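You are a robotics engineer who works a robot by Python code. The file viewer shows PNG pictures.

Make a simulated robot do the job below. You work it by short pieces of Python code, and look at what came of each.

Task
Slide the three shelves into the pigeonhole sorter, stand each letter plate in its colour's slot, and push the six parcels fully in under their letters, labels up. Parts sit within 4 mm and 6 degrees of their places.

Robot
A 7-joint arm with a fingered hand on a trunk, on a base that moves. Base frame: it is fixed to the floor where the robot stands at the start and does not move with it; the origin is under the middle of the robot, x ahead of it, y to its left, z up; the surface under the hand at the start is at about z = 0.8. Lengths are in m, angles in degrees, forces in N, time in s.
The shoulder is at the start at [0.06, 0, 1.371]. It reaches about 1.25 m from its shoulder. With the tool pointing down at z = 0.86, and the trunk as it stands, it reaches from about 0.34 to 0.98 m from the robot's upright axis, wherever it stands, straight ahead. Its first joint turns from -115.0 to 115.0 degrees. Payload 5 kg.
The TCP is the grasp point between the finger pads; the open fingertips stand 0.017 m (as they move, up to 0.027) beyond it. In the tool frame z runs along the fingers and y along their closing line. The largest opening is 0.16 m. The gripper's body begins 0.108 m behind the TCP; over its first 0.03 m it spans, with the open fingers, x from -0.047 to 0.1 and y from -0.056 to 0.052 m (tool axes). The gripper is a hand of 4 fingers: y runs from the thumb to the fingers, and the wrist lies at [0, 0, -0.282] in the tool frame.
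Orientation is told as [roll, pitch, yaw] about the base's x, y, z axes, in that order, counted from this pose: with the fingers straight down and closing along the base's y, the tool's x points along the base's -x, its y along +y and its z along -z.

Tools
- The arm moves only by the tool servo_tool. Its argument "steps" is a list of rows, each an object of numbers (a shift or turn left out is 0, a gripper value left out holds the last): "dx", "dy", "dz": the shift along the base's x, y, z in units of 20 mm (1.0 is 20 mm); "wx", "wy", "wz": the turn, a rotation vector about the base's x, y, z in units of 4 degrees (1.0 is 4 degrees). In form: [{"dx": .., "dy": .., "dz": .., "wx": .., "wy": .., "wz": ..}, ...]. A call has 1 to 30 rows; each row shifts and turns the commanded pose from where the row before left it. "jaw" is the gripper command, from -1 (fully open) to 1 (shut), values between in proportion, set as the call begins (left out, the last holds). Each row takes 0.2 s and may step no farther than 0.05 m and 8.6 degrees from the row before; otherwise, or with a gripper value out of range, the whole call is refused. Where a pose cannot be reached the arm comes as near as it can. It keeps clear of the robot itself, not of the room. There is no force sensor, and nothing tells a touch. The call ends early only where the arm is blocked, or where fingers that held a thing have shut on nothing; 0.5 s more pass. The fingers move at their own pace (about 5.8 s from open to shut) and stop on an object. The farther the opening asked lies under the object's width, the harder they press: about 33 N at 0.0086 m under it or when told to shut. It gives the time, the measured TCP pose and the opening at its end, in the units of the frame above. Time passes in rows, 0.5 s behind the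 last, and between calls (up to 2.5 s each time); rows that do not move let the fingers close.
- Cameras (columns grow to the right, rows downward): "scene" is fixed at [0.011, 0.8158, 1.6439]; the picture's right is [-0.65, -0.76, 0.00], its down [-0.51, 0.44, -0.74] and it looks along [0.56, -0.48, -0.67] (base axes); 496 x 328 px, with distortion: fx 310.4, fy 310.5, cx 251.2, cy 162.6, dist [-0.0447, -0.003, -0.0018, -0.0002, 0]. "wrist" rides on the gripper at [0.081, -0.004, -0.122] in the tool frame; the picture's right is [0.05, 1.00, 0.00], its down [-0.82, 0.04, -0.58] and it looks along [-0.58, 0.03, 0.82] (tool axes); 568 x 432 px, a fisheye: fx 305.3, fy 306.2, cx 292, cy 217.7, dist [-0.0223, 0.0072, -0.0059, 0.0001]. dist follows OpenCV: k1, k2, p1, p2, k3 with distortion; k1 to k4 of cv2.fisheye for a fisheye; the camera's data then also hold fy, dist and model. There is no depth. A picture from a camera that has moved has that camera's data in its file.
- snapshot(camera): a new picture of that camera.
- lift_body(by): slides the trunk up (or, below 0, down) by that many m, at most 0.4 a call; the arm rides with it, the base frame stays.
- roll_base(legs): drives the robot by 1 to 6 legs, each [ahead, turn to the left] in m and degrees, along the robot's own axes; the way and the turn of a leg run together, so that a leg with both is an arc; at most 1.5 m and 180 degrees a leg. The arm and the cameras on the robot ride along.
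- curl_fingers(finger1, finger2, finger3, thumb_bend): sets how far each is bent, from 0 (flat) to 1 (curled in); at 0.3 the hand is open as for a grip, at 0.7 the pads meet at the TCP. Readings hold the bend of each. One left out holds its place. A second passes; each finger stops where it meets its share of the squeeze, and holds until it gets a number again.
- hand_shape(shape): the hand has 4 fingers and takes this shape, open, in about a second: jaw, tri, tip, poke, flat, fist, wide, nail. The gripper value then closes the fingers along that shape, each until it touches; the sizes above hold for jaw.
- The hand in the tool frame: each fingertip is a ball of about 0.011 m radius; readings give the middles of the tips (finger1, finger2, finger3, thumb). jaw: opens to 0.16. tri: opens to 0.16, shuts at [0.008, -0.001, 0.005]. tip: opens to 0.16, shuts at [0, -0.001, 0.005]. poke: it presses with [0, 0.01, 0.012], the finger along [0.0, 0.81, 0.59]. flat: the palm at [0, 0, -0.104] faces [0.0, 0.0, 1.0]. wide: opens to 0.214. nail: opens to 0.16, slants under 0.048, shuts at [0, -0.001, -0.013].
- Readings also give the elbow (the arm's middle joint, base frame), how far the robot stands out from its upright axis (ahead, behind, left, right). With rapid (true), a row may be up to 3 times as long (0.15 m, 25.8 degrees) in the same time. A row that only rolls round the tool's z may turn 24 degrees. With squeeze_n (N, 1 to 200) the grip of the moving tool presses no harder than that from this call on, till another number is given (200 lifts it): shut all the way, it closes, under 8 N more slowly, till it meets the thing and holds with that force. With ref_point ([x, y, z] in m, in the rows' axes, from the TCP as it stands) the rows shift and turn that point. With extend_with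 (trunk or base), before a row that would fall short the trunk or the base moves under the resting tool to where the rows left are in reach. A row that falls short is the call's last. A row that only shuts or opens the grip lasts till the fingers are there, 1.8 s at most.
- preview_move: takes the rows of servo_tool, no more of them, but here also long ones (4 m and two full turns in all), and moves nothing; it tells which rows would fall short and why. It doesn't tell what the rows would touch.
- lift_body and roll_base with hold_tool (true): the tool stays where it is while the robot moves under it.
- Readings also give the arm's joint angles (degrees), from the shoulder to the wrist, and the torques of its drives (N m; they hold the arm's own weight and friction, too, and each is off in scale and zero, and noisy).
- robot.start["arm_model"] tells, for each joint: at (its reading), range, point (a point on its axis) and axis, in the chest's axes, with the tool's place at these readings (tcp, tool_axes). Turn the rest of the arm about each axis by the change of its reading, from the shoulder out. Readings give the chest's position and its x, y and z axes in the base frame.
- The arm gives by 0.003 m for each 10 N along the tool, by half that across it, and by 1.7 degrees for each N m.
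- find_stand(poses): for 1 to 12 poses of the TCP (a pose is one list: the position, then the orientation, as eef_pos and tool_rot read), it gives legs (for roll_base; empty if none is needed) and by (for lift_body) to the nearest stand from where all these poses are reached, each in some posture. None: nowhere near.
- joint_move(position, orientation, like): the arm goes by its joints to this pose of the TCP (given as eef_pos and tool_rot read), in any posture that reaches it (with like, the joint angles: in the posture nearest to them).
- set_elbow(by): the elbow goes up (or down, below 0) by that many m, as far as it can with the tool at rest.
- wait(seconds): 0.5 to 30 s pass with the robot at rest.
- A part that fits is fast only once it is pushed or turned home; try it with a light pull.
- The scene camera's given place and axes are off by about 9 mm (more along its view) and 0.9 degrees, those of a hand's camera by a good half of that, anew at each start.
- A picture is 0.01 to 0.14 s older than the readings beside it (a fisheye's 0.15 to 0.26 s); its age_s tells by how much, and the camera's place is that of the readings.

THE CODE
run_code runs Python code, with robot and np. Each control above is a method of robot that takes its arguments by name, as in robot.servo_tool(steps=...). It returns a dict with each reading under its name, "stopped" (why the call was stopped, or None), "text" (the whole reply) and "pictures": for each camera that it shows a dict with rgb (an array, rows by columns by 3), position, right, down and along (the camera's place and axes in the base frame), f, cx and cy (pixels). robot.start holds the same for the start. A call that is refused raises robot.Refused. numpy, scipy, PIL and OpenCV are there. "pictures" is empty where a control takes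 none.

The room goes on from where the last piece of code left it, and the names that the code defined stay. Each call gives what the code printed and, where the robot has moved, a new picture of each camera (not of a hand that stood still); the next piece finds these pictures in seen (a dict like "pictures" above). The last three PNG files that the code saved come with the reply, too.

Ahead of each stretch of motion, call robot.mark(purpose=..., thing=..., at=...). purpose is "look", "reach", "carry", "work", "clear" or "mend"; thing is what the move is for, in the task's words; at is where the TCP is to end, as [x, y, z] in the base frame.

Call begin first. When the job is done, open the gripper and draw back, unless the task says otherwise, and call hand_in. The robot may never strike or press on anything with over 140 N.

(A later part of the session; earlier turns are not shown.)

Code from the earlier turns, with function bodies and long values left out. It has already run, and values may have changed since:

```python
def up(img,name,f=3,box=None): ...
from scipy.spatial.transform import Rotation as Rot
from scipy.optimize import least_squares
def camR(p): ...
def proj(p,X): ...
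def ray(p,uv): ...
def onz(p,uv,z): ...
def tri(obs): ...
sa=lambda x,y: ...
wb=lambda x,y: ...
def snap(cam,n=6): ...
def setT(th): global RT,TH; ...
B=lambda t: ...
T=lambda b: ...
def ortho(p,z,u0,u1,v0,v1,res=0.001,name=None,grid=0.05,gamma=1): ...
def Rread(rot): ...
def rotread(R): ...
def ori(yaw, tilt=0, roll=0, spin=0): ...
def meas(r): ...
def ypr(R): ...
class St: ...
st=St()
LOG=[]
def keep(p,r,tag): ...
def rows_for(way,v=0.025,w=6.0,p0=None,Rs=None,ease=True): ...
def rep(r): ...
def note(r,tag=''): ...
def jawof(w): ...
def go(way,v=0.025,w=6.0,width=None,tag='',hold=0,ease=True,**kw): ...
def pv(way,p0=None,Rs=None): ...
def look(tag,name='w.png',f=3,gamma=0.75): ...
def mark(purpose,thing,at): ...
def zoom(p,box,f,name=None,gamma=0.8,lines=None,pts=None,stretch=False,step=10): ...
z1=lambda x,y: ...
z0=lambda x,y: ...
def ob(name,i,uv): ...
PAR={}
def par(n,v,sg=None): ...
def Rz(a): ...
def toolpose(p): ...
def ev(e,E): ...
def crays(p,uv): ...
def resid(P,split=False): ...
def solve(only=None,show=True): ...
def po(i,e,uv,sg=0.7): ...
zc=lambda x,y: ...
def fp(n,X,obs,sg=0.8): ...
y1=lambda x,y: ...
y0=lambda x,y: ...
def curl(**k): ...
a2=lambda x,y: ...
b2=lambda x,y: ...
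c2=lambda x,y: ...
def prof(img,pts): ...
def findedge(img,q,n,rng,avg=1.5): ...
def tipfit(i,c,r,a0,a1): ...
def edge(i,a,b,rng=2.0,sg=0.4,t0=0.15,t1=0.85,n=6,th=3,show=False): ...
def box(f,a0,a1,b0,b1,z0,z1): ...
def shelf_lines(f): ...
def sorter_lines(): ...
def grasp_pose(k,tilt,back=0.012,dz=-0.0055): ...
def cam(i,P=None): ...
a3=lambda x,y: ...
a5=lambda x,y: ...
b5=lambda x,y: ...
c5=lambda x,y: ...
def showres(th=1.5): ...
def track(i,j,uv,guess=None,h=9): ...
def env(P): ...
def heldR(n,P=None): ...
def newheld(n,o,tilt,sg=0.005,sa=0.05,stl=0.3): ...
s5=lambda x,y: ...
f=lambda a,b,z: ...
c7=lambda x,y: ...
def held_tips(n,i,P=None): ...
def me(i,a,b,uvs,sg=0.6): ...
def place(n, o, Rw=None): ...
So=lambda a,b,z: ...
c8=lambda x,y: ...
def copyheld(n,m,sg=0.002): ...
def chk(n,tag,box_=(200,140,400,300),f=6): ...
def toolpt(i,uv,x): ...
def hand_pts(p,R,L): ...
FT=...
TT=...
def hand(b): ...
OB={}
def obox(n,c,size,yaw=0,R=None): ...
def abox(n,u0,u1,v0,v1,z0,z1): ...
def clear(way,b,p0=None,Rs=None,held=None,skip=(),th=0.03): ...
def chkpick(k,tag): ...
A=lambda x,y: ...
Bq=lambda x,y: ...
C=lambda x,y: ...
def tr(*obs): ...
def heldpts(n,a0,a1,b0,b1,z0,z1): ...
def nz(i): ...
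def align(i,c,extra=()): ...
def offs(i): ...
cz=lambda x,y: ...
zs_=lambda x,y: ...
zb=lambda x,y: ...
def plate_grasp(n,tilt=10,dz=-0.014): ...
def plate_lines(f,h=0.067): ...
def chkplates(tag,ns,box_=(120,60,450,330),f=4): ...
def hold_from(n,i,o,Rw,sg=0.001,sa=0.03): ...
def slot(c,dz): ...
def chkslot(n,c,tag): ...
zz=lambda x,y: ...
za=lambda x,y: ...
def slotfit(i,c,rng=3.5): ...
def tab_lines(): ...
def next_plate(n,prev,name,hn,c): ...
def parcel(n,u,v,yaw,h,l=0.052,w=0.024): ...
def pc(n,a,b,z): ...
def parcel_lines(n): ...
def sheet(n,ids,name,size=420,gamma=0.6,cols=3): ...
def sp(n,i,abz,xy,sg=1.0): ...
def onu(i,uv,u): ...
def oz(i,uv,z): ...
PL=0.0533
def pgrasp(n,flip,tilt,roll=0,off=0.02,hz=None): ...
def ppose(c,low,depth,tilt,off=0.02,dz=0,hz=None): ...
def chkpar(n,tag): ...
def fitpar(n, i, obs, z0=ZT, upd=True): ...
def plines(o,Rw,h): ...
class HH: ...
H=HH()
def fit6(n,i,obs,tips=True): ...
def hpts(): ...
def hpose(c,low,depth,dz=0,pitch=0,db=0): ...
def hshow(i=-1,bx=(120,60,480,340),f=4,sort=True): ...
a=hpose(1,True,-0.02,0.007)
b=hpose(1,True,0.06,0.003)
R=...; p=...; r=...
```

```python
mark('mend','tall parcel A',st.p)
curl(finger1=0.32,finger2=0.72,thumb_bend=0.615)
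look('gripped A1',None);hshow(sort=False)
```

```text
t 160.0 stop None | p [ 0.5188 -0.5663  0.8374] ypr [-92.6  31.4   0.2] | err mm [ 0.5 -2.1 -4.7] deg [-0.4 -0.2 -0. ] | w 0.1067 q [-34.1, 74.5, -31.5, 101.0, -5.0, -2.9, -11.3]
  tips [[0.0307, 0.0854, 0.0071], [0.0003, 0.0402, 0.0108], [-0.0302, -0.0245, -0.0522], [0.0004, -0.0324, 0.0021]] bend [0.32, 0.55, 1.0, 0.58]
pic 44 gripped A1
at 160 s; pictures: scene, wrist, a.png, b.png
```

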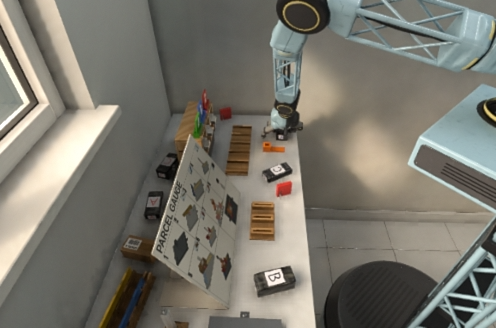

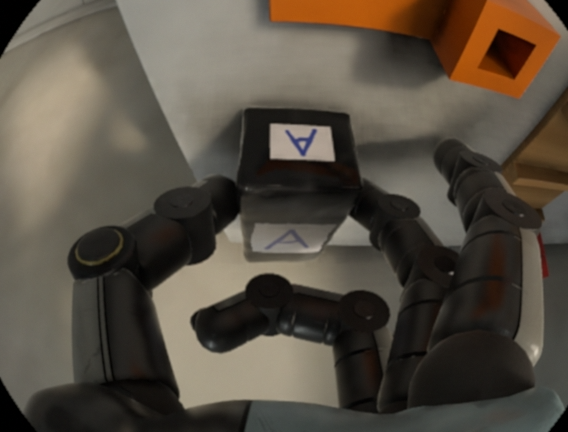

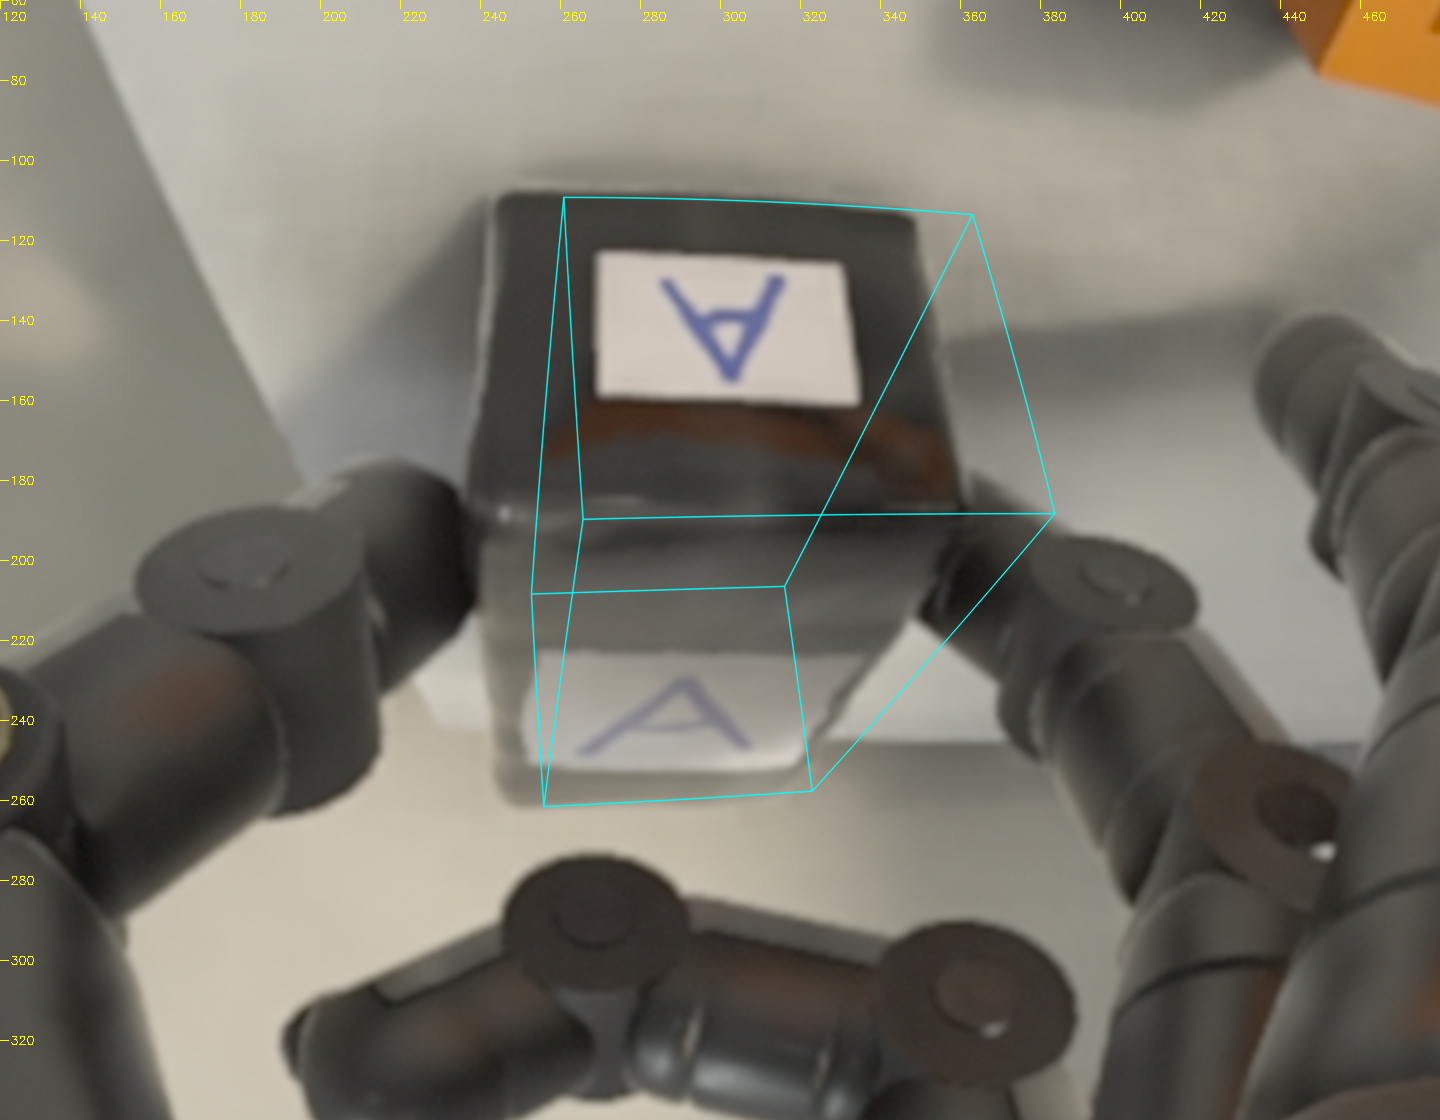

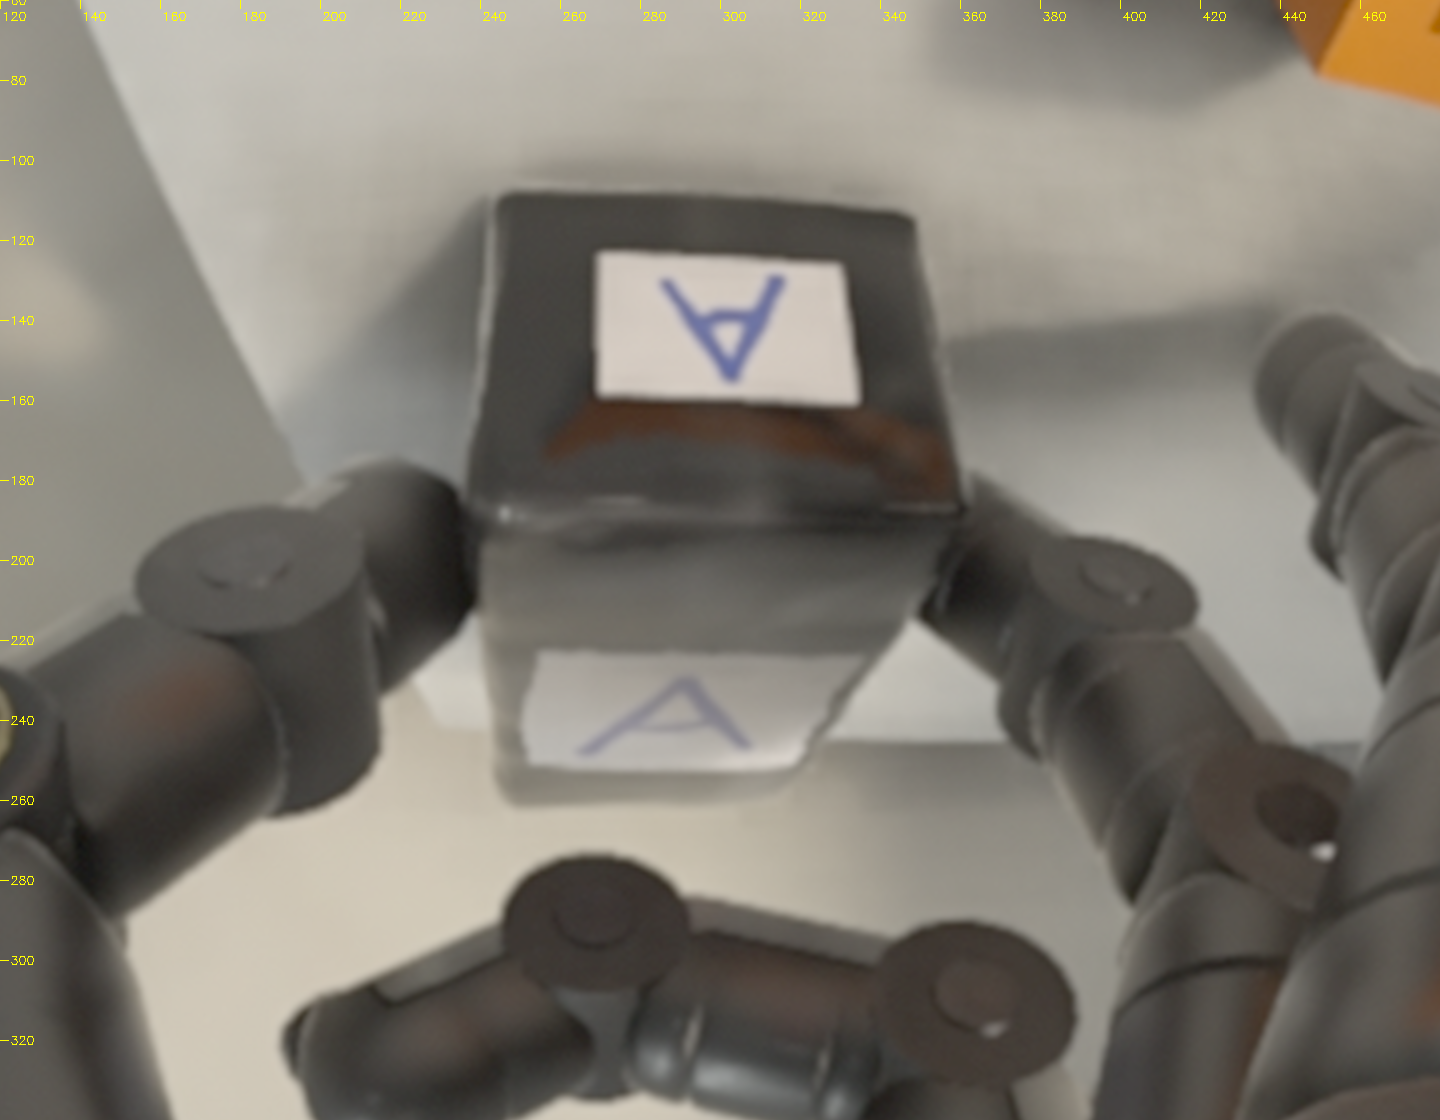

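```python
fit6('A1',44,[((-1,-1,0),(244,107.5)),((-1,1,0),(349,113)),((-1,-1,1),(236.5,188)),((-1,1,1),(361,188)),((1,-1,1),(245,262)),((1,1,1),(313,259))])
a=hpose(1,True,-0.02,0.008)
mark('carry','tall parcel A',hpose(1,True,0.06,0.002)[0])
r=robot.wait(seconds=0.5);note(r,'wait');print(r['fingertips'],r['bend'])
r=go([(st.p+[0.004,0.002,0.035],None)],v=0.012,hold=1);print(r['fingertips'],r['bend'])
look('lifted A1',None);hshow(sort=False)
```

```text
A1 o [ 0.5181 -0.5859  0.8053] yaw,pitch(down+),roll [-96.6   0.4  -4. ] res 1.5 tips [array([-0.0183,  0.0367,  0.0261]), array([-0.0179, -0.0364,  0.0283])]
t 160.5 stop None | p [ 0.5189 -0.5662  0.8374] ypr [-92.6  31.4   0.2] | err mm [ 0.6 -2.  -4.7] deg [-0.4 -0.2 -0. ] | w 0.1069 q [-34.1, 74.5, -31.5, 101.0, -5.0, -2.9, -11.3]
[[0.0307, 0.0854, 0.0071], [0.0003, 0.0391, 0.0113], [-0.0302, -0.0245, -0.0522], [0.0004, -0.0324, 0.0021]] [0.32, 0.55, 1.0, 0.58]
t 161.7 stop None | p [ 0.522  -0.5613  0.8744] ypr [-92.6  31.4   0.1] | err mm [-0.2  0.9 -2.7] deg [-0.4 -0.1 -0.1] | w 0.1069 q [-34.7, 70.3, -31.8, 103.4, -5.9, -1.5, -12.1]
[[0.0307, 0.0854, 0.0071], [0.0003, 0.0391, 0.0113], [-0.0302, -0.0245, -0.0522], [0.0004, -0.0324, 0.0021]] [0.32, 0.55, 1.0, 0.58]
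pic 45 lifted A1
at 162 s; pictures: scene, wrist, a.png, b.png
```

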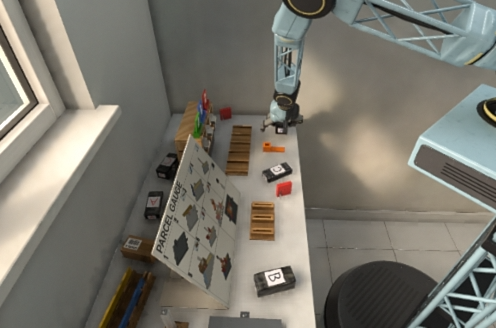

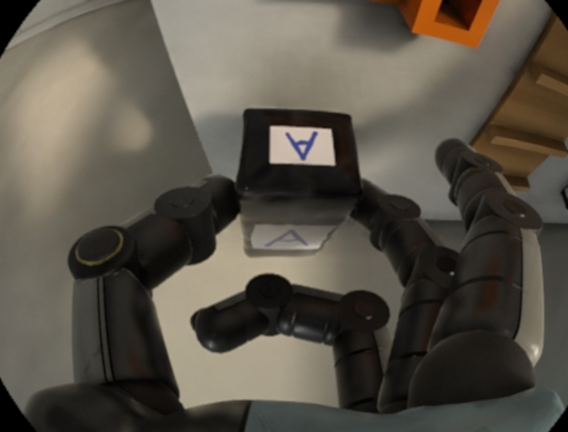

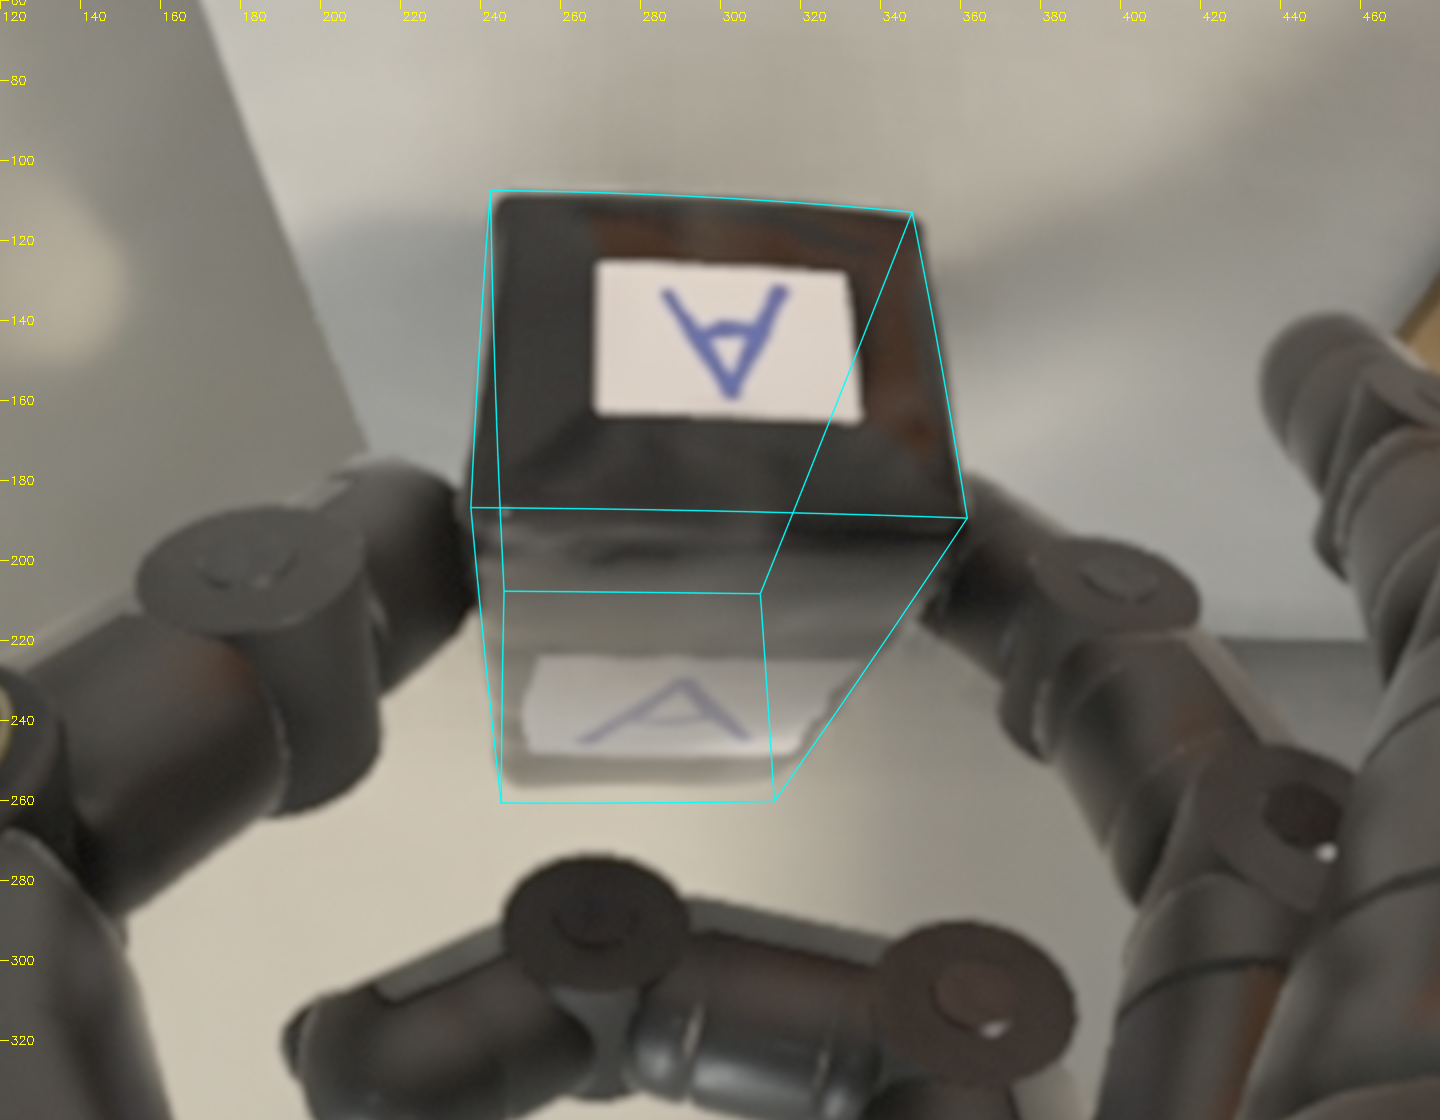

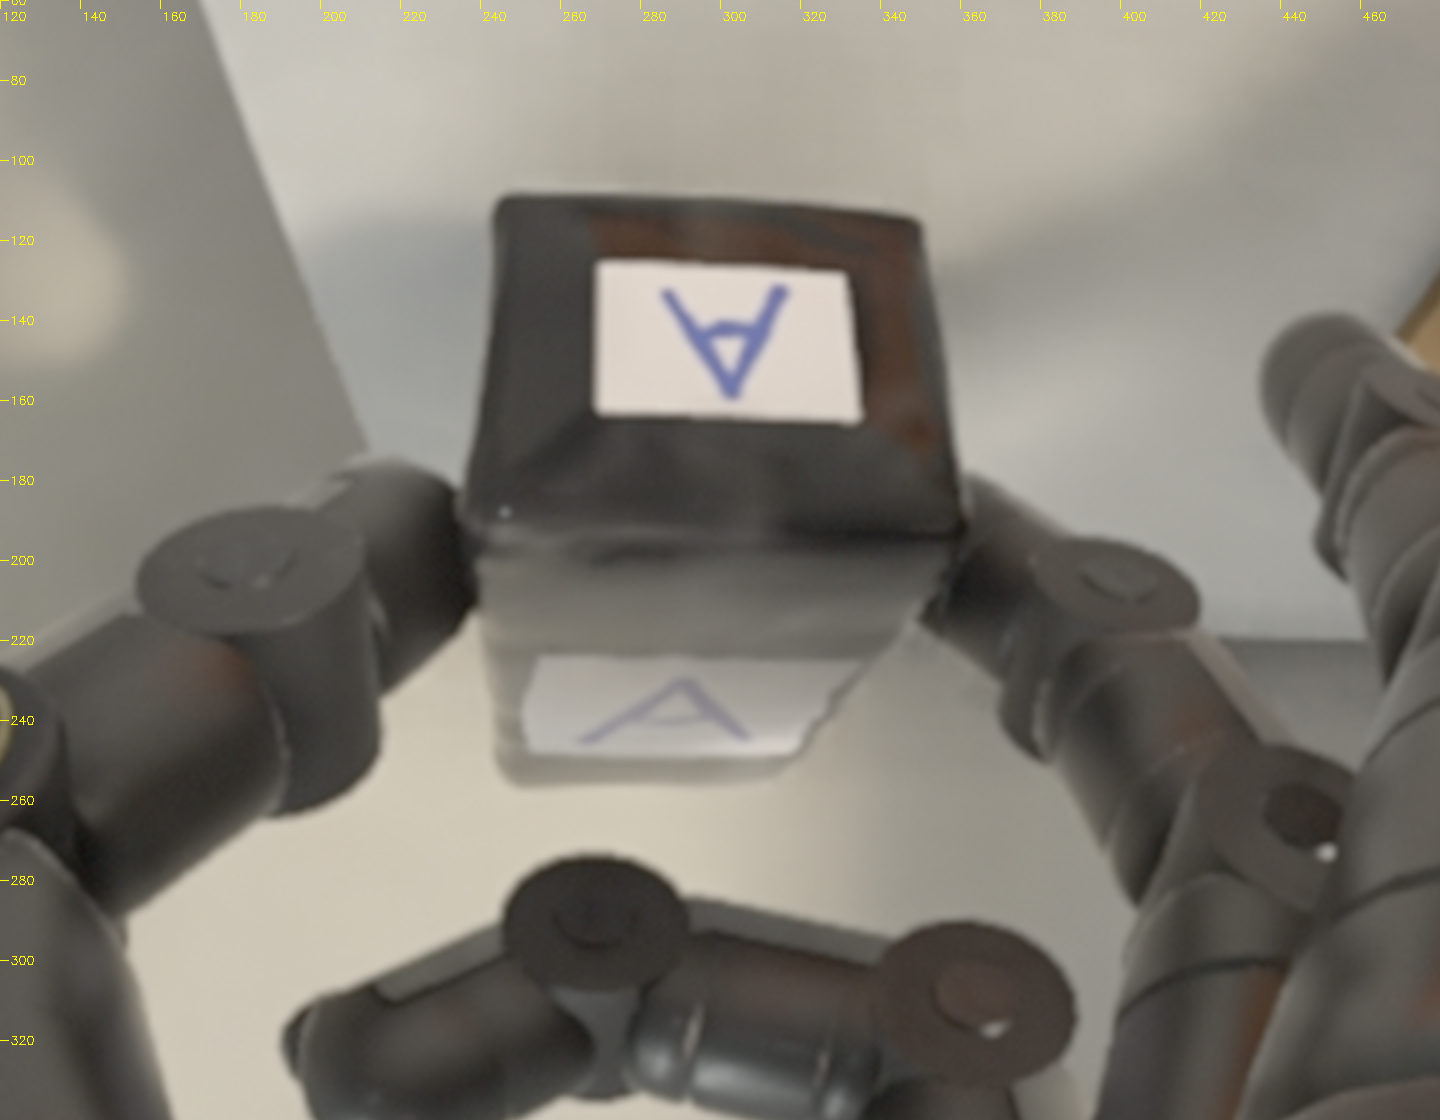

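```python
fit6('A1',45,[((-1,-1,0),(244,108.5)),((-1,1,0),(350,114)),((-1,-1,1),(236,193)),((-1,1,1),(361.5,193.5)),((1,-1,1),(245,257)),((1,1,1),(314,255))])
OB.pop('A1',None)
a=hpose(1,True,-0.022,0.008)
way=[(np.array([0.56,-0.49,0.92]),ori(-65,32)),(np.array([0.64,-0.36,0.928]),ori(-15,34,3)),(a[0]+[0,0,0.002],a[1])]
print(a[0],ypr(a[1]))
if clear(way,[.32,.55,1,.6],held=hpts())>0.008:
    r=go(way,v=0.03,w=8,hold=1);print(r['fingertips'],r['bend'])
    look('A1 at cell',None);hshow()
```

```text
A1 o [ 0.5214 -0.5803  0.8412] yaw,pitch(down+),roll [-96.5   3.3  -3.7] res 1.7 tips [array([-0.0174,  0.0356,  0.0252]), array([-0.0179, -0.0365,  0.0282])]
[ 0.7196 -0.3253  0.9207] [ 3.936  34.9412  3.5612]
clear: tab1-held 7@100%, div2-held 24@100%, div3-held 24@100%, shelves-held 24@100%, plinth-held 24@100%
at 162 s; pictures: none, as the robot has not moved
```

```python
a=hpose(1,True,-0.025,0.007)
way[-1]=(a[0]+[0,0,0.002],a[1])
if clear(way,[.32,.55,1,.6],held=hpts())>0.008:
    r=go(way,v=0.03,w=8,hold=1);print(r['fingertips'],r['bend'])
    look('A1 at cell',None);hshow()
```

```text
clear: tab1-held 10@100%, div2-held 27@100%, div3-held 27@100%, plinth-held 27@100%, shelves-held 27@100%
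t 165.0 stop None | p [ 0.7159 -0.3245  0.9189] ypr [ 4.  35.1  3.4] | err mm [-0.7  0.8 -2.8] deg [-0.2 -0.1  0. ] | w 0.107 q [-39.3, 64.8, -28.9, 107.5, -58.2, -45.9, -43.6]
[[0.0307, 0.0854, 0.0071], [0.0003, 0.0391, 0.0113], [-0.0302, -0.0245, -0.0522], [0.0004, -0.0324, 0.0021]] [0.32, 0.55, 1.0, 0.58]
pic 46 A1 at cell
at 165 s; pictures: scene, wrist, a.png, b.png
```

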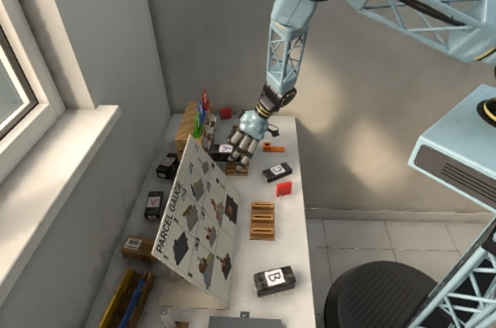

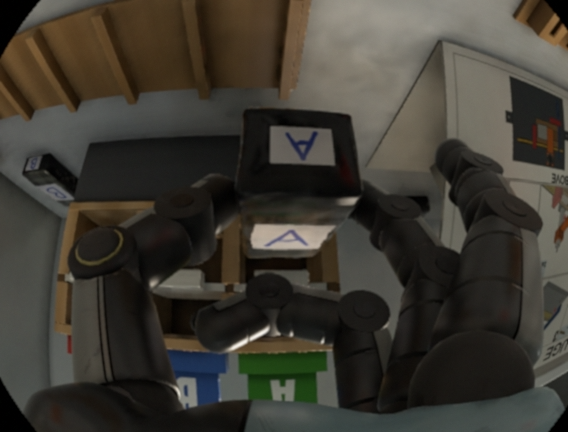

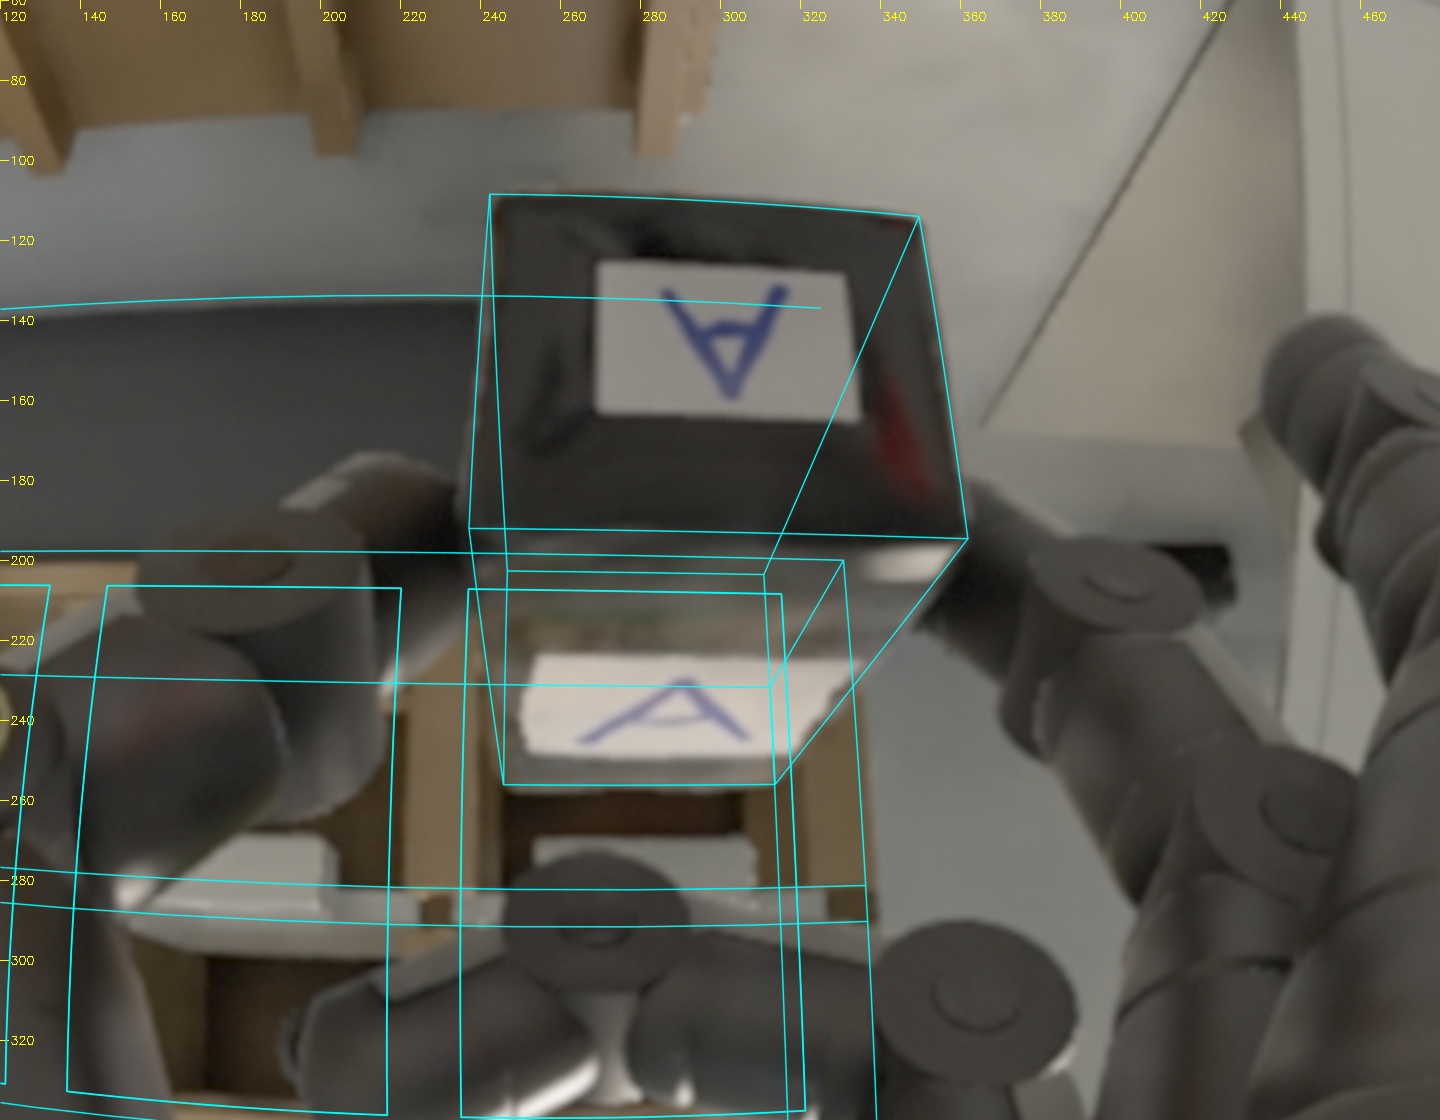

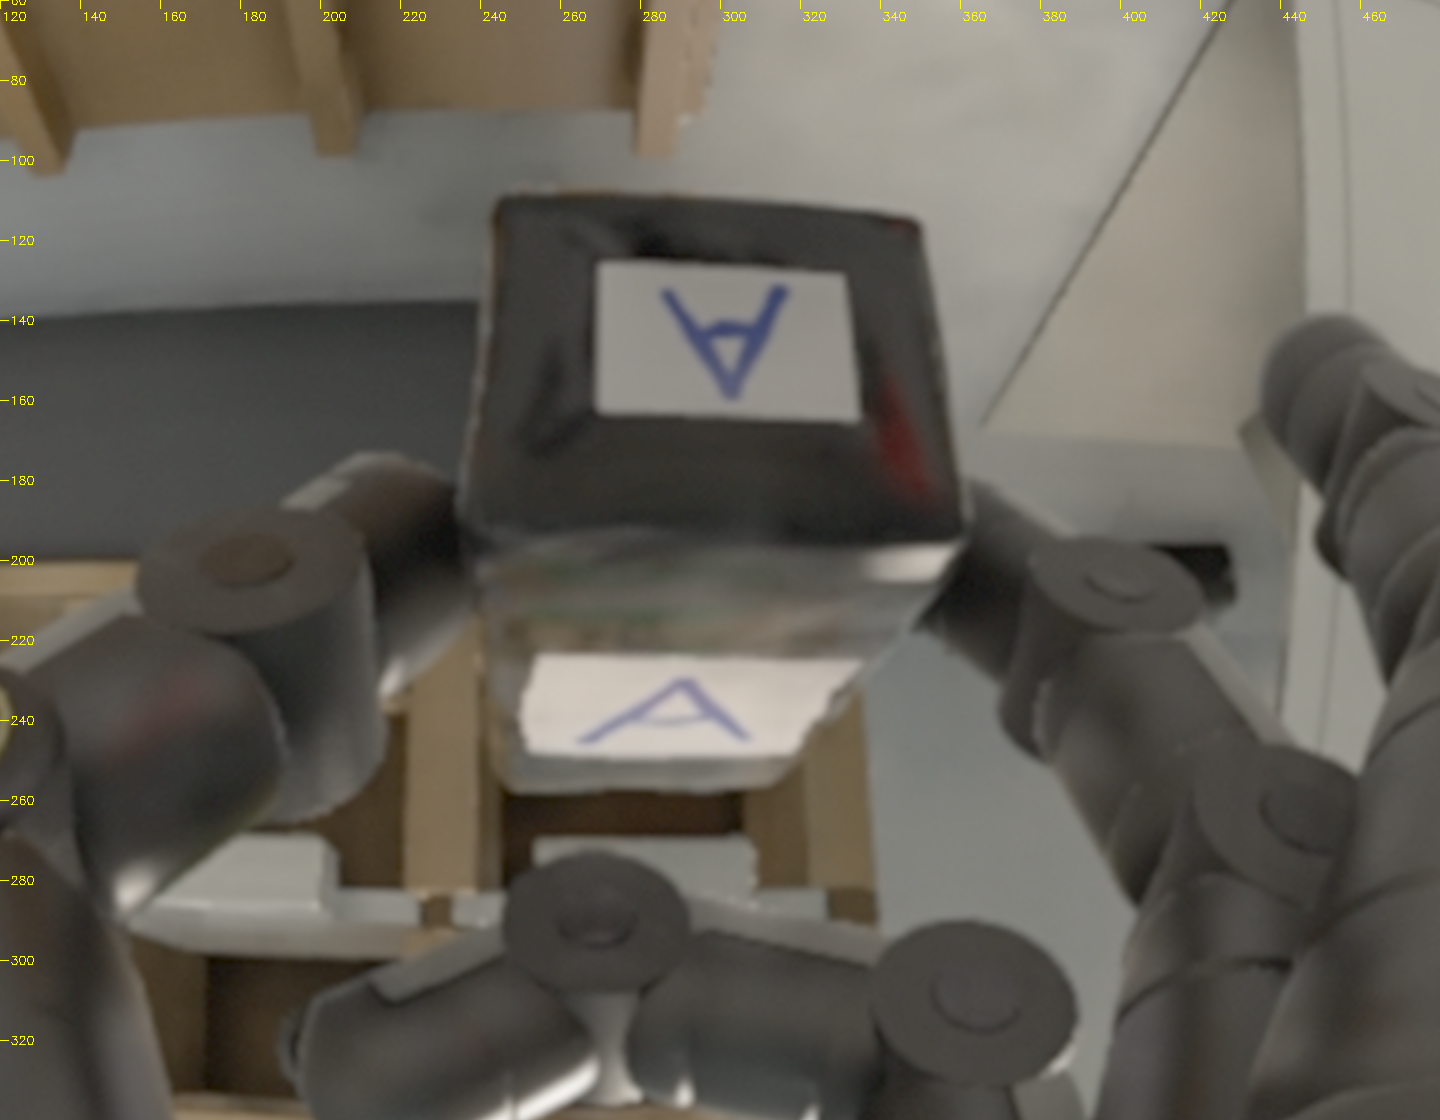

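```python
for d in (0.056,0.06):
  for pitch in (0,):
    b=hpose(1,True,d,0.001,pitch=pitch)
    clear([b],[.32,.56,1,.61],held=hpts(),th=0.015)
print(TT,FT)
```

```text
clear: tab1-f3.2.0 -0@100%, div2-th.3.0 0@100%, plinth-held 1@100%, tab2-th.1.8 3@100%, shelves-f3.2.0 6@100%, div3-f2.3.0 6@100%, top-f3.1.0 14@100%
clear: div2-th.3.0 -4@100%, tab1-f3.2.0 -0@100%, tab2-th.1.5 0@100%, plinth-held 1@100%, div3-f2.3.0 2@100%, shelves-f3.2.0 3@100%, top-f3.1.0 11@100%
[[ 0.3   -0.066 -0.061 -0.084 -0.021 -0.093  0.004]
 [ 0.52  -0.066 -0.061 -0.053 -0.022 -0.049  0.004]
 [ 0.62  -0.053 -0.053 -0.036 -0.016 -0.03   0.007]
 [ 0.7   -0.05  -0.052 -0.025 -0.018 -0.013  0.004]] [[ 0.      0.08   -0.067   0.108  -0.035   0.125  -0.015 ]
 [ 0.1     0.077  -0.064   0.101  -0.03    0.115  -0.008 ]
 [ 0.3     0.0716 -0.06    0.086  -0.02    0.091   0.006 ]
 [ 0.42    0.0716 -0.06    0.073  -0.02    0.0675  0.007 ]
 [ 0.52    0.07   -0.058   0.061  -0.017   0.047   0.006 ]
 [ 0.6     0.056  -0.052   0.045  -0.013   0.03    0.009 ]
 [ 0.7     0.045  -0.05    0.03   -0.013   0.011   0.006 ]
 [ 0.82    0.035  -0.049   0.009  -0.016  -0.0166 -0.009 ]
 [ 1.      0.035  -0.049  -0.0045 -0.037  -0.025  -0.052 ]]
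at 165 s; pictures: none, as the robot has not moved
```

```python
b1=hpose(1,True,0.048,0.009,db=0.0015);b2=hpose(1,True,0.060,0.0045,db=0.0015)
r=go([b1,b2],v=0.012,hold=2);print(r['fingertips'],r['bend'])
look('A1 part in',None);hshow()
q=cam(-1);o=q['tp']+q['tR']@H.t;print(o,np.degrees(Rot.from_matrix(q['tR']@H.R).as_euler('ZYX')))
```

```text
t 167.4 stop None | p [ 0.7983 -0.3258  0.9142] ypr [ 3.  34.7  3.5] | err mm [-3.3 -2.1 -3. ] deg [-0.1  0.3 -0.9] | w 0.1065 q [-39.5, 67.4, -27.1, 95.8, -64.6, -39.5, -31.7]
[[0.0296, 0.0865, 0.0072], [0.0001, 0.0408, 0.0103], [-0.0302, -0.0245, -0.0522], [-0.0008, -0.0311, 0.0013]] [0.32, 0.54, 1.0, 0.58]
pic 47 A1 part in
[ 0.8189 -0.3214  0.8831] [-0.8447  0.2631 -0.1181]
at 167 s; pictures: scene, wrist, a.png, b.png
```

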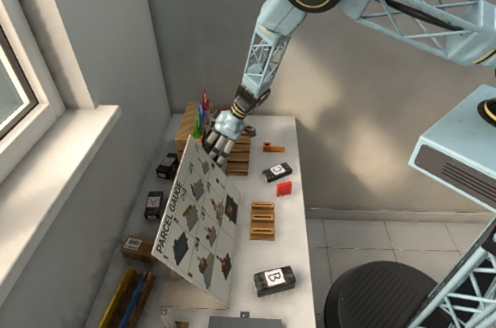

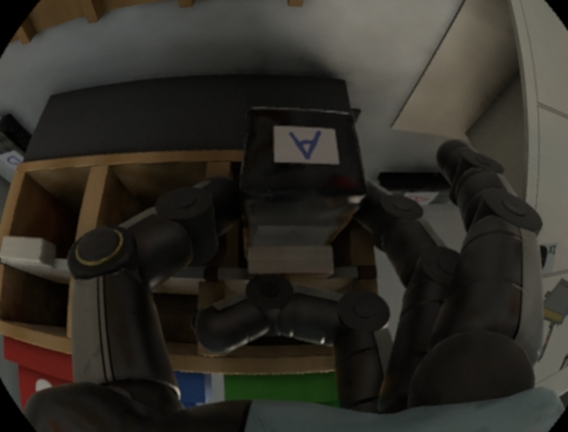

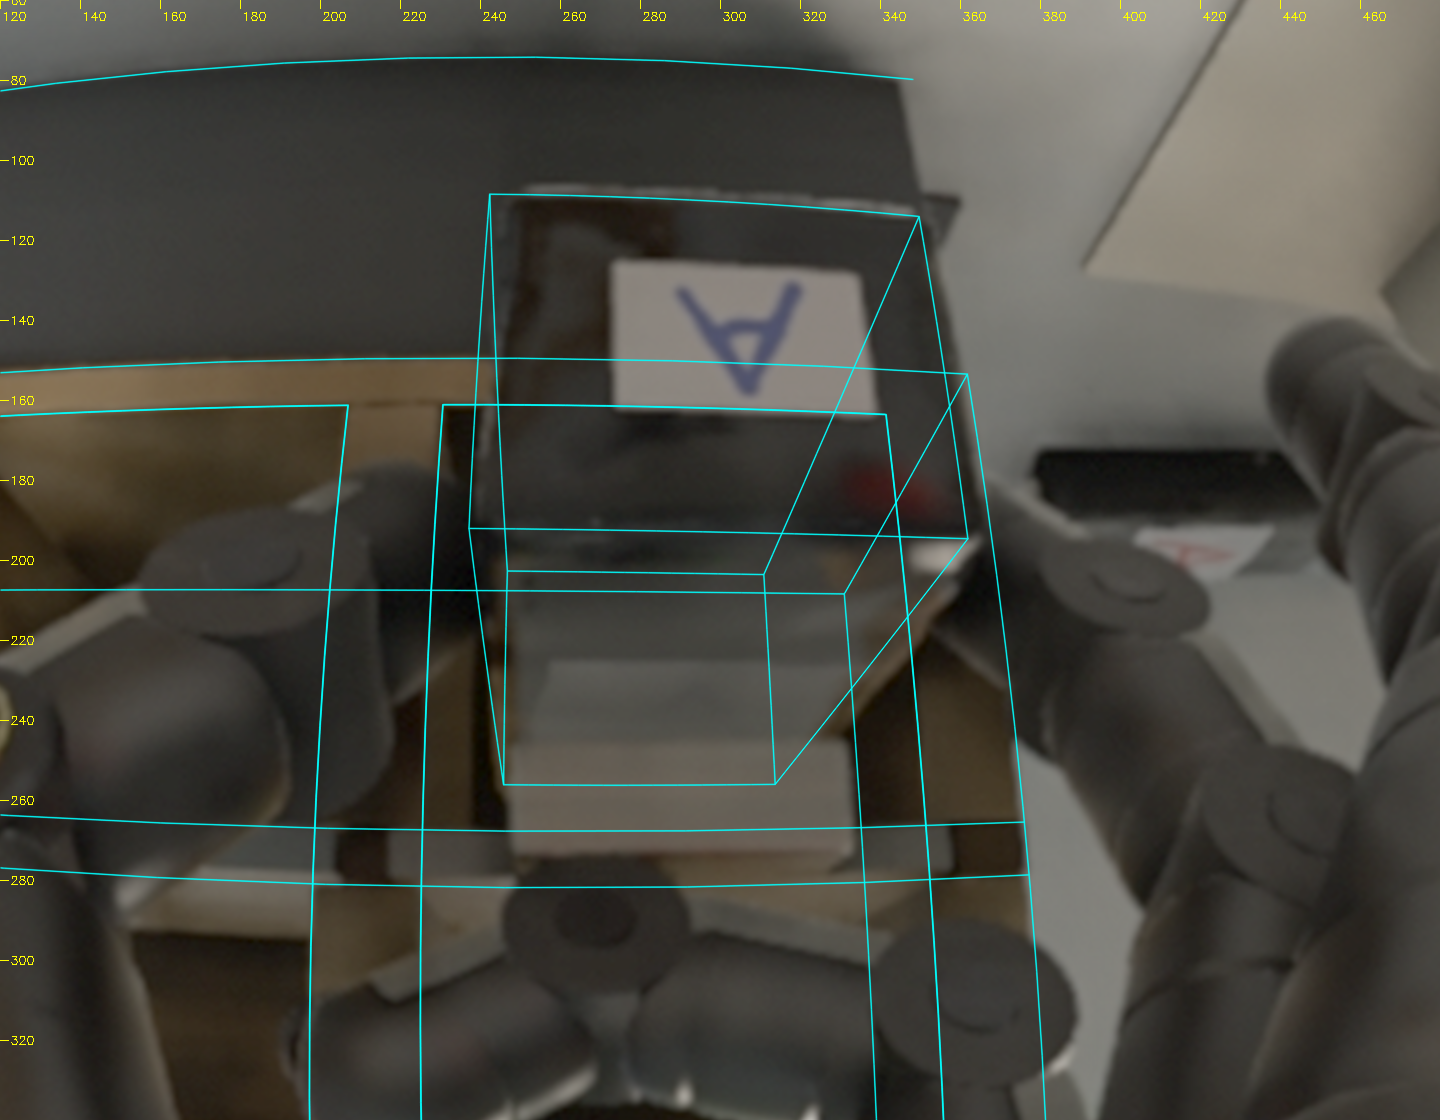

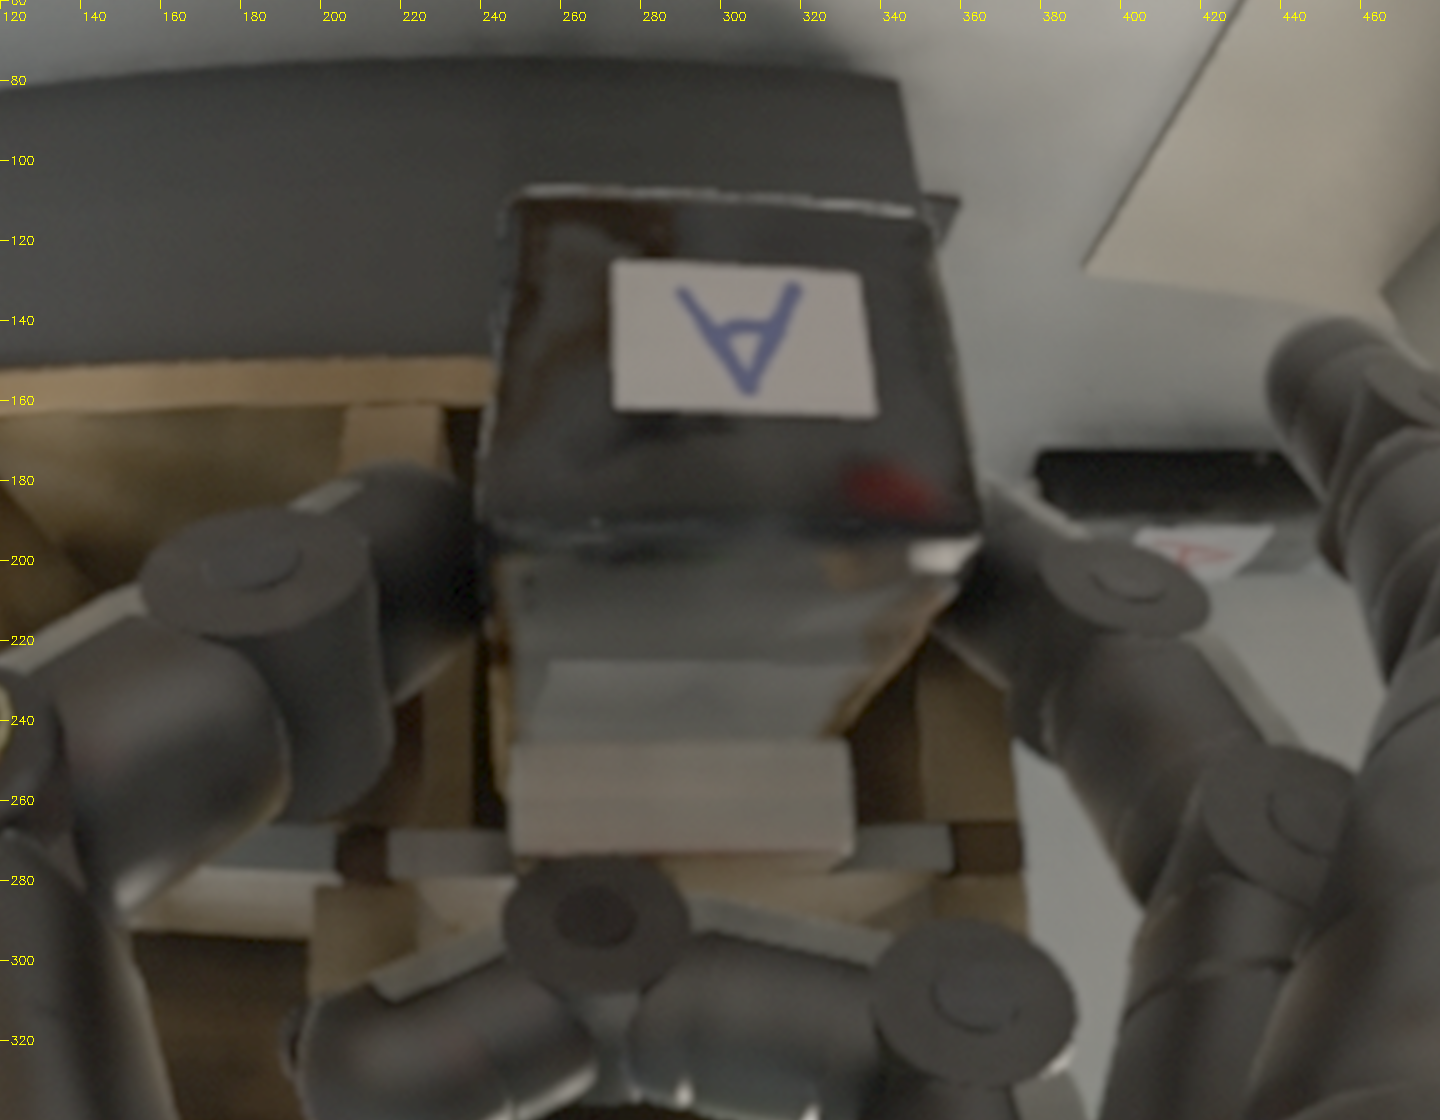

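```python
for t,r,p,R in LOG[-3:]: print(r['time_s'],r['joint angles'] if 'joint angles' in r else r.keys())
for t,r,p,R in LOG[-3:]: print([l for l in r['text'].split('\n') if 'torq' in l])
q=cam(-1)
def ontool(q,uv,x):
    o=q['tR'].T@(T(q['position'])-q['tp']);d=q['tR'].T@T(ray(q,np.array(uv,float)));return o+d*(x-o[0])/d[0]
for nm,uv,x in (('thDIP',(183,202),.013),('thPIP',(98,247),.016),('f3DIP',(269,289),-.019),('f3PIP',(363,310),-.018),('f2DIP',(402,206),.011)):
    t=ontool(q,uv,x);t[0]=0 if nm[:2]!='f3' else -.03;print(nm,t,q['tp']+q['tR']@t)
print([q['tp']+q['tR']@t for t in q['tips']])
L=[]
for n in('tab1','tab2'):
    c,h,R=OB[n];L+=list(box(lambda a,b,z:c+R@(h*[a,b,z]),-1,1,-1,1,-1,1))
zoom(q,(80,140,300,340),6,'a.png',0.45,lines=L,step=20)
print(robot.start['arm_model'])
```

```text
161.7 [-34.7, 70.3, -31.8, 103.4, -5.9, -1.5, -12.1]
165.0 [-39.3, 64.8, -28.9, 107.5, -58.2, -45.9, -43.6]
167.4 [-39.5, 67.4, -27.1, 95.8, -64.6, -39.5, -31.7]
['joint torques: [-0.51, -52.43, -12.22, -4.86, -0.19, -0.58, 0.29]']
['joint torques: [0.83, -52.73, -8.95, -5.03, 0.51, -1.43, 0.35]']
['joint torques: [-4.08, -62.87, -6.3, -17.92, 1.8, -2.2, -0.08]']
thDIP [ 0.     -0.0416 -0.0211] [ 0.7884 -0.3686  0.9303]
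thPIP [ 0.     -0.064  -0.0563] [ 0.7696 -0.3936  0.9578]
f3DIP [-0.03   -0.0041 -0.0371] [ 0.802  -0.3321  0.9627]
f3PIP [-0.03    0.035  -0.0485] [ 0.7935 -0.294   0.9744]
f2DIP [ 0.      0.0543 -0.0129] [ 0.7879 -0.2722  0.9293]
[array([ 0.7732, -0.2388,  0.898 ]), array([ 0.8017, -0.2839,  0.9094]), array([ 0.7947, -0.3537,  0.974 ]), array([ 0.8011, -0.3562,  0.913 ])]
{'at': [-18.85, 33.34, 19.6, 106.03, -15.62, 43.25, -43.09], 'range': [[-112.0, 112.0], [-18.0, 155.0], [-147.0, 147.0], [2.0, 147.0], [-164.0, 164.0], [-115.0, 115.0], [-172.0, 172.0]], 'point': [[0.0599, -0.0003, -0.0999], [0.0599, -0.0003, 0.0001], [0.1378, 0.0263, 0.1252], [0.347, 0.1129, 0.3948], [0.4452, 0.2009, 0.3159], [0.5919, 0.3578, 0.0878], [0.592, 0.3578, 0.0178]], 'axis': [[0.0001, 0.0002, -1.0], [-0.323, 0.9464, 0.0002], [0.5201, 0.1773, 0.8355], [-0.5695, 0.801, 0.1844], [0.4682, 0.5005, -0.7282], [-0.7303, 0.6831, -0.0001], [0.0002, 0.0001, -1.0]], 'slides': [False, False, False, False, False, False, False], 'tcp': [0.592, 0.3578, -0.1939], 'tool_axes': [[-1.0, -0.0001, -0.0002], [-0.0001, 1.0, 0.0001], [0.0002, 0.0001, -1.0]]}
at 167 s; pictures: a.png
```

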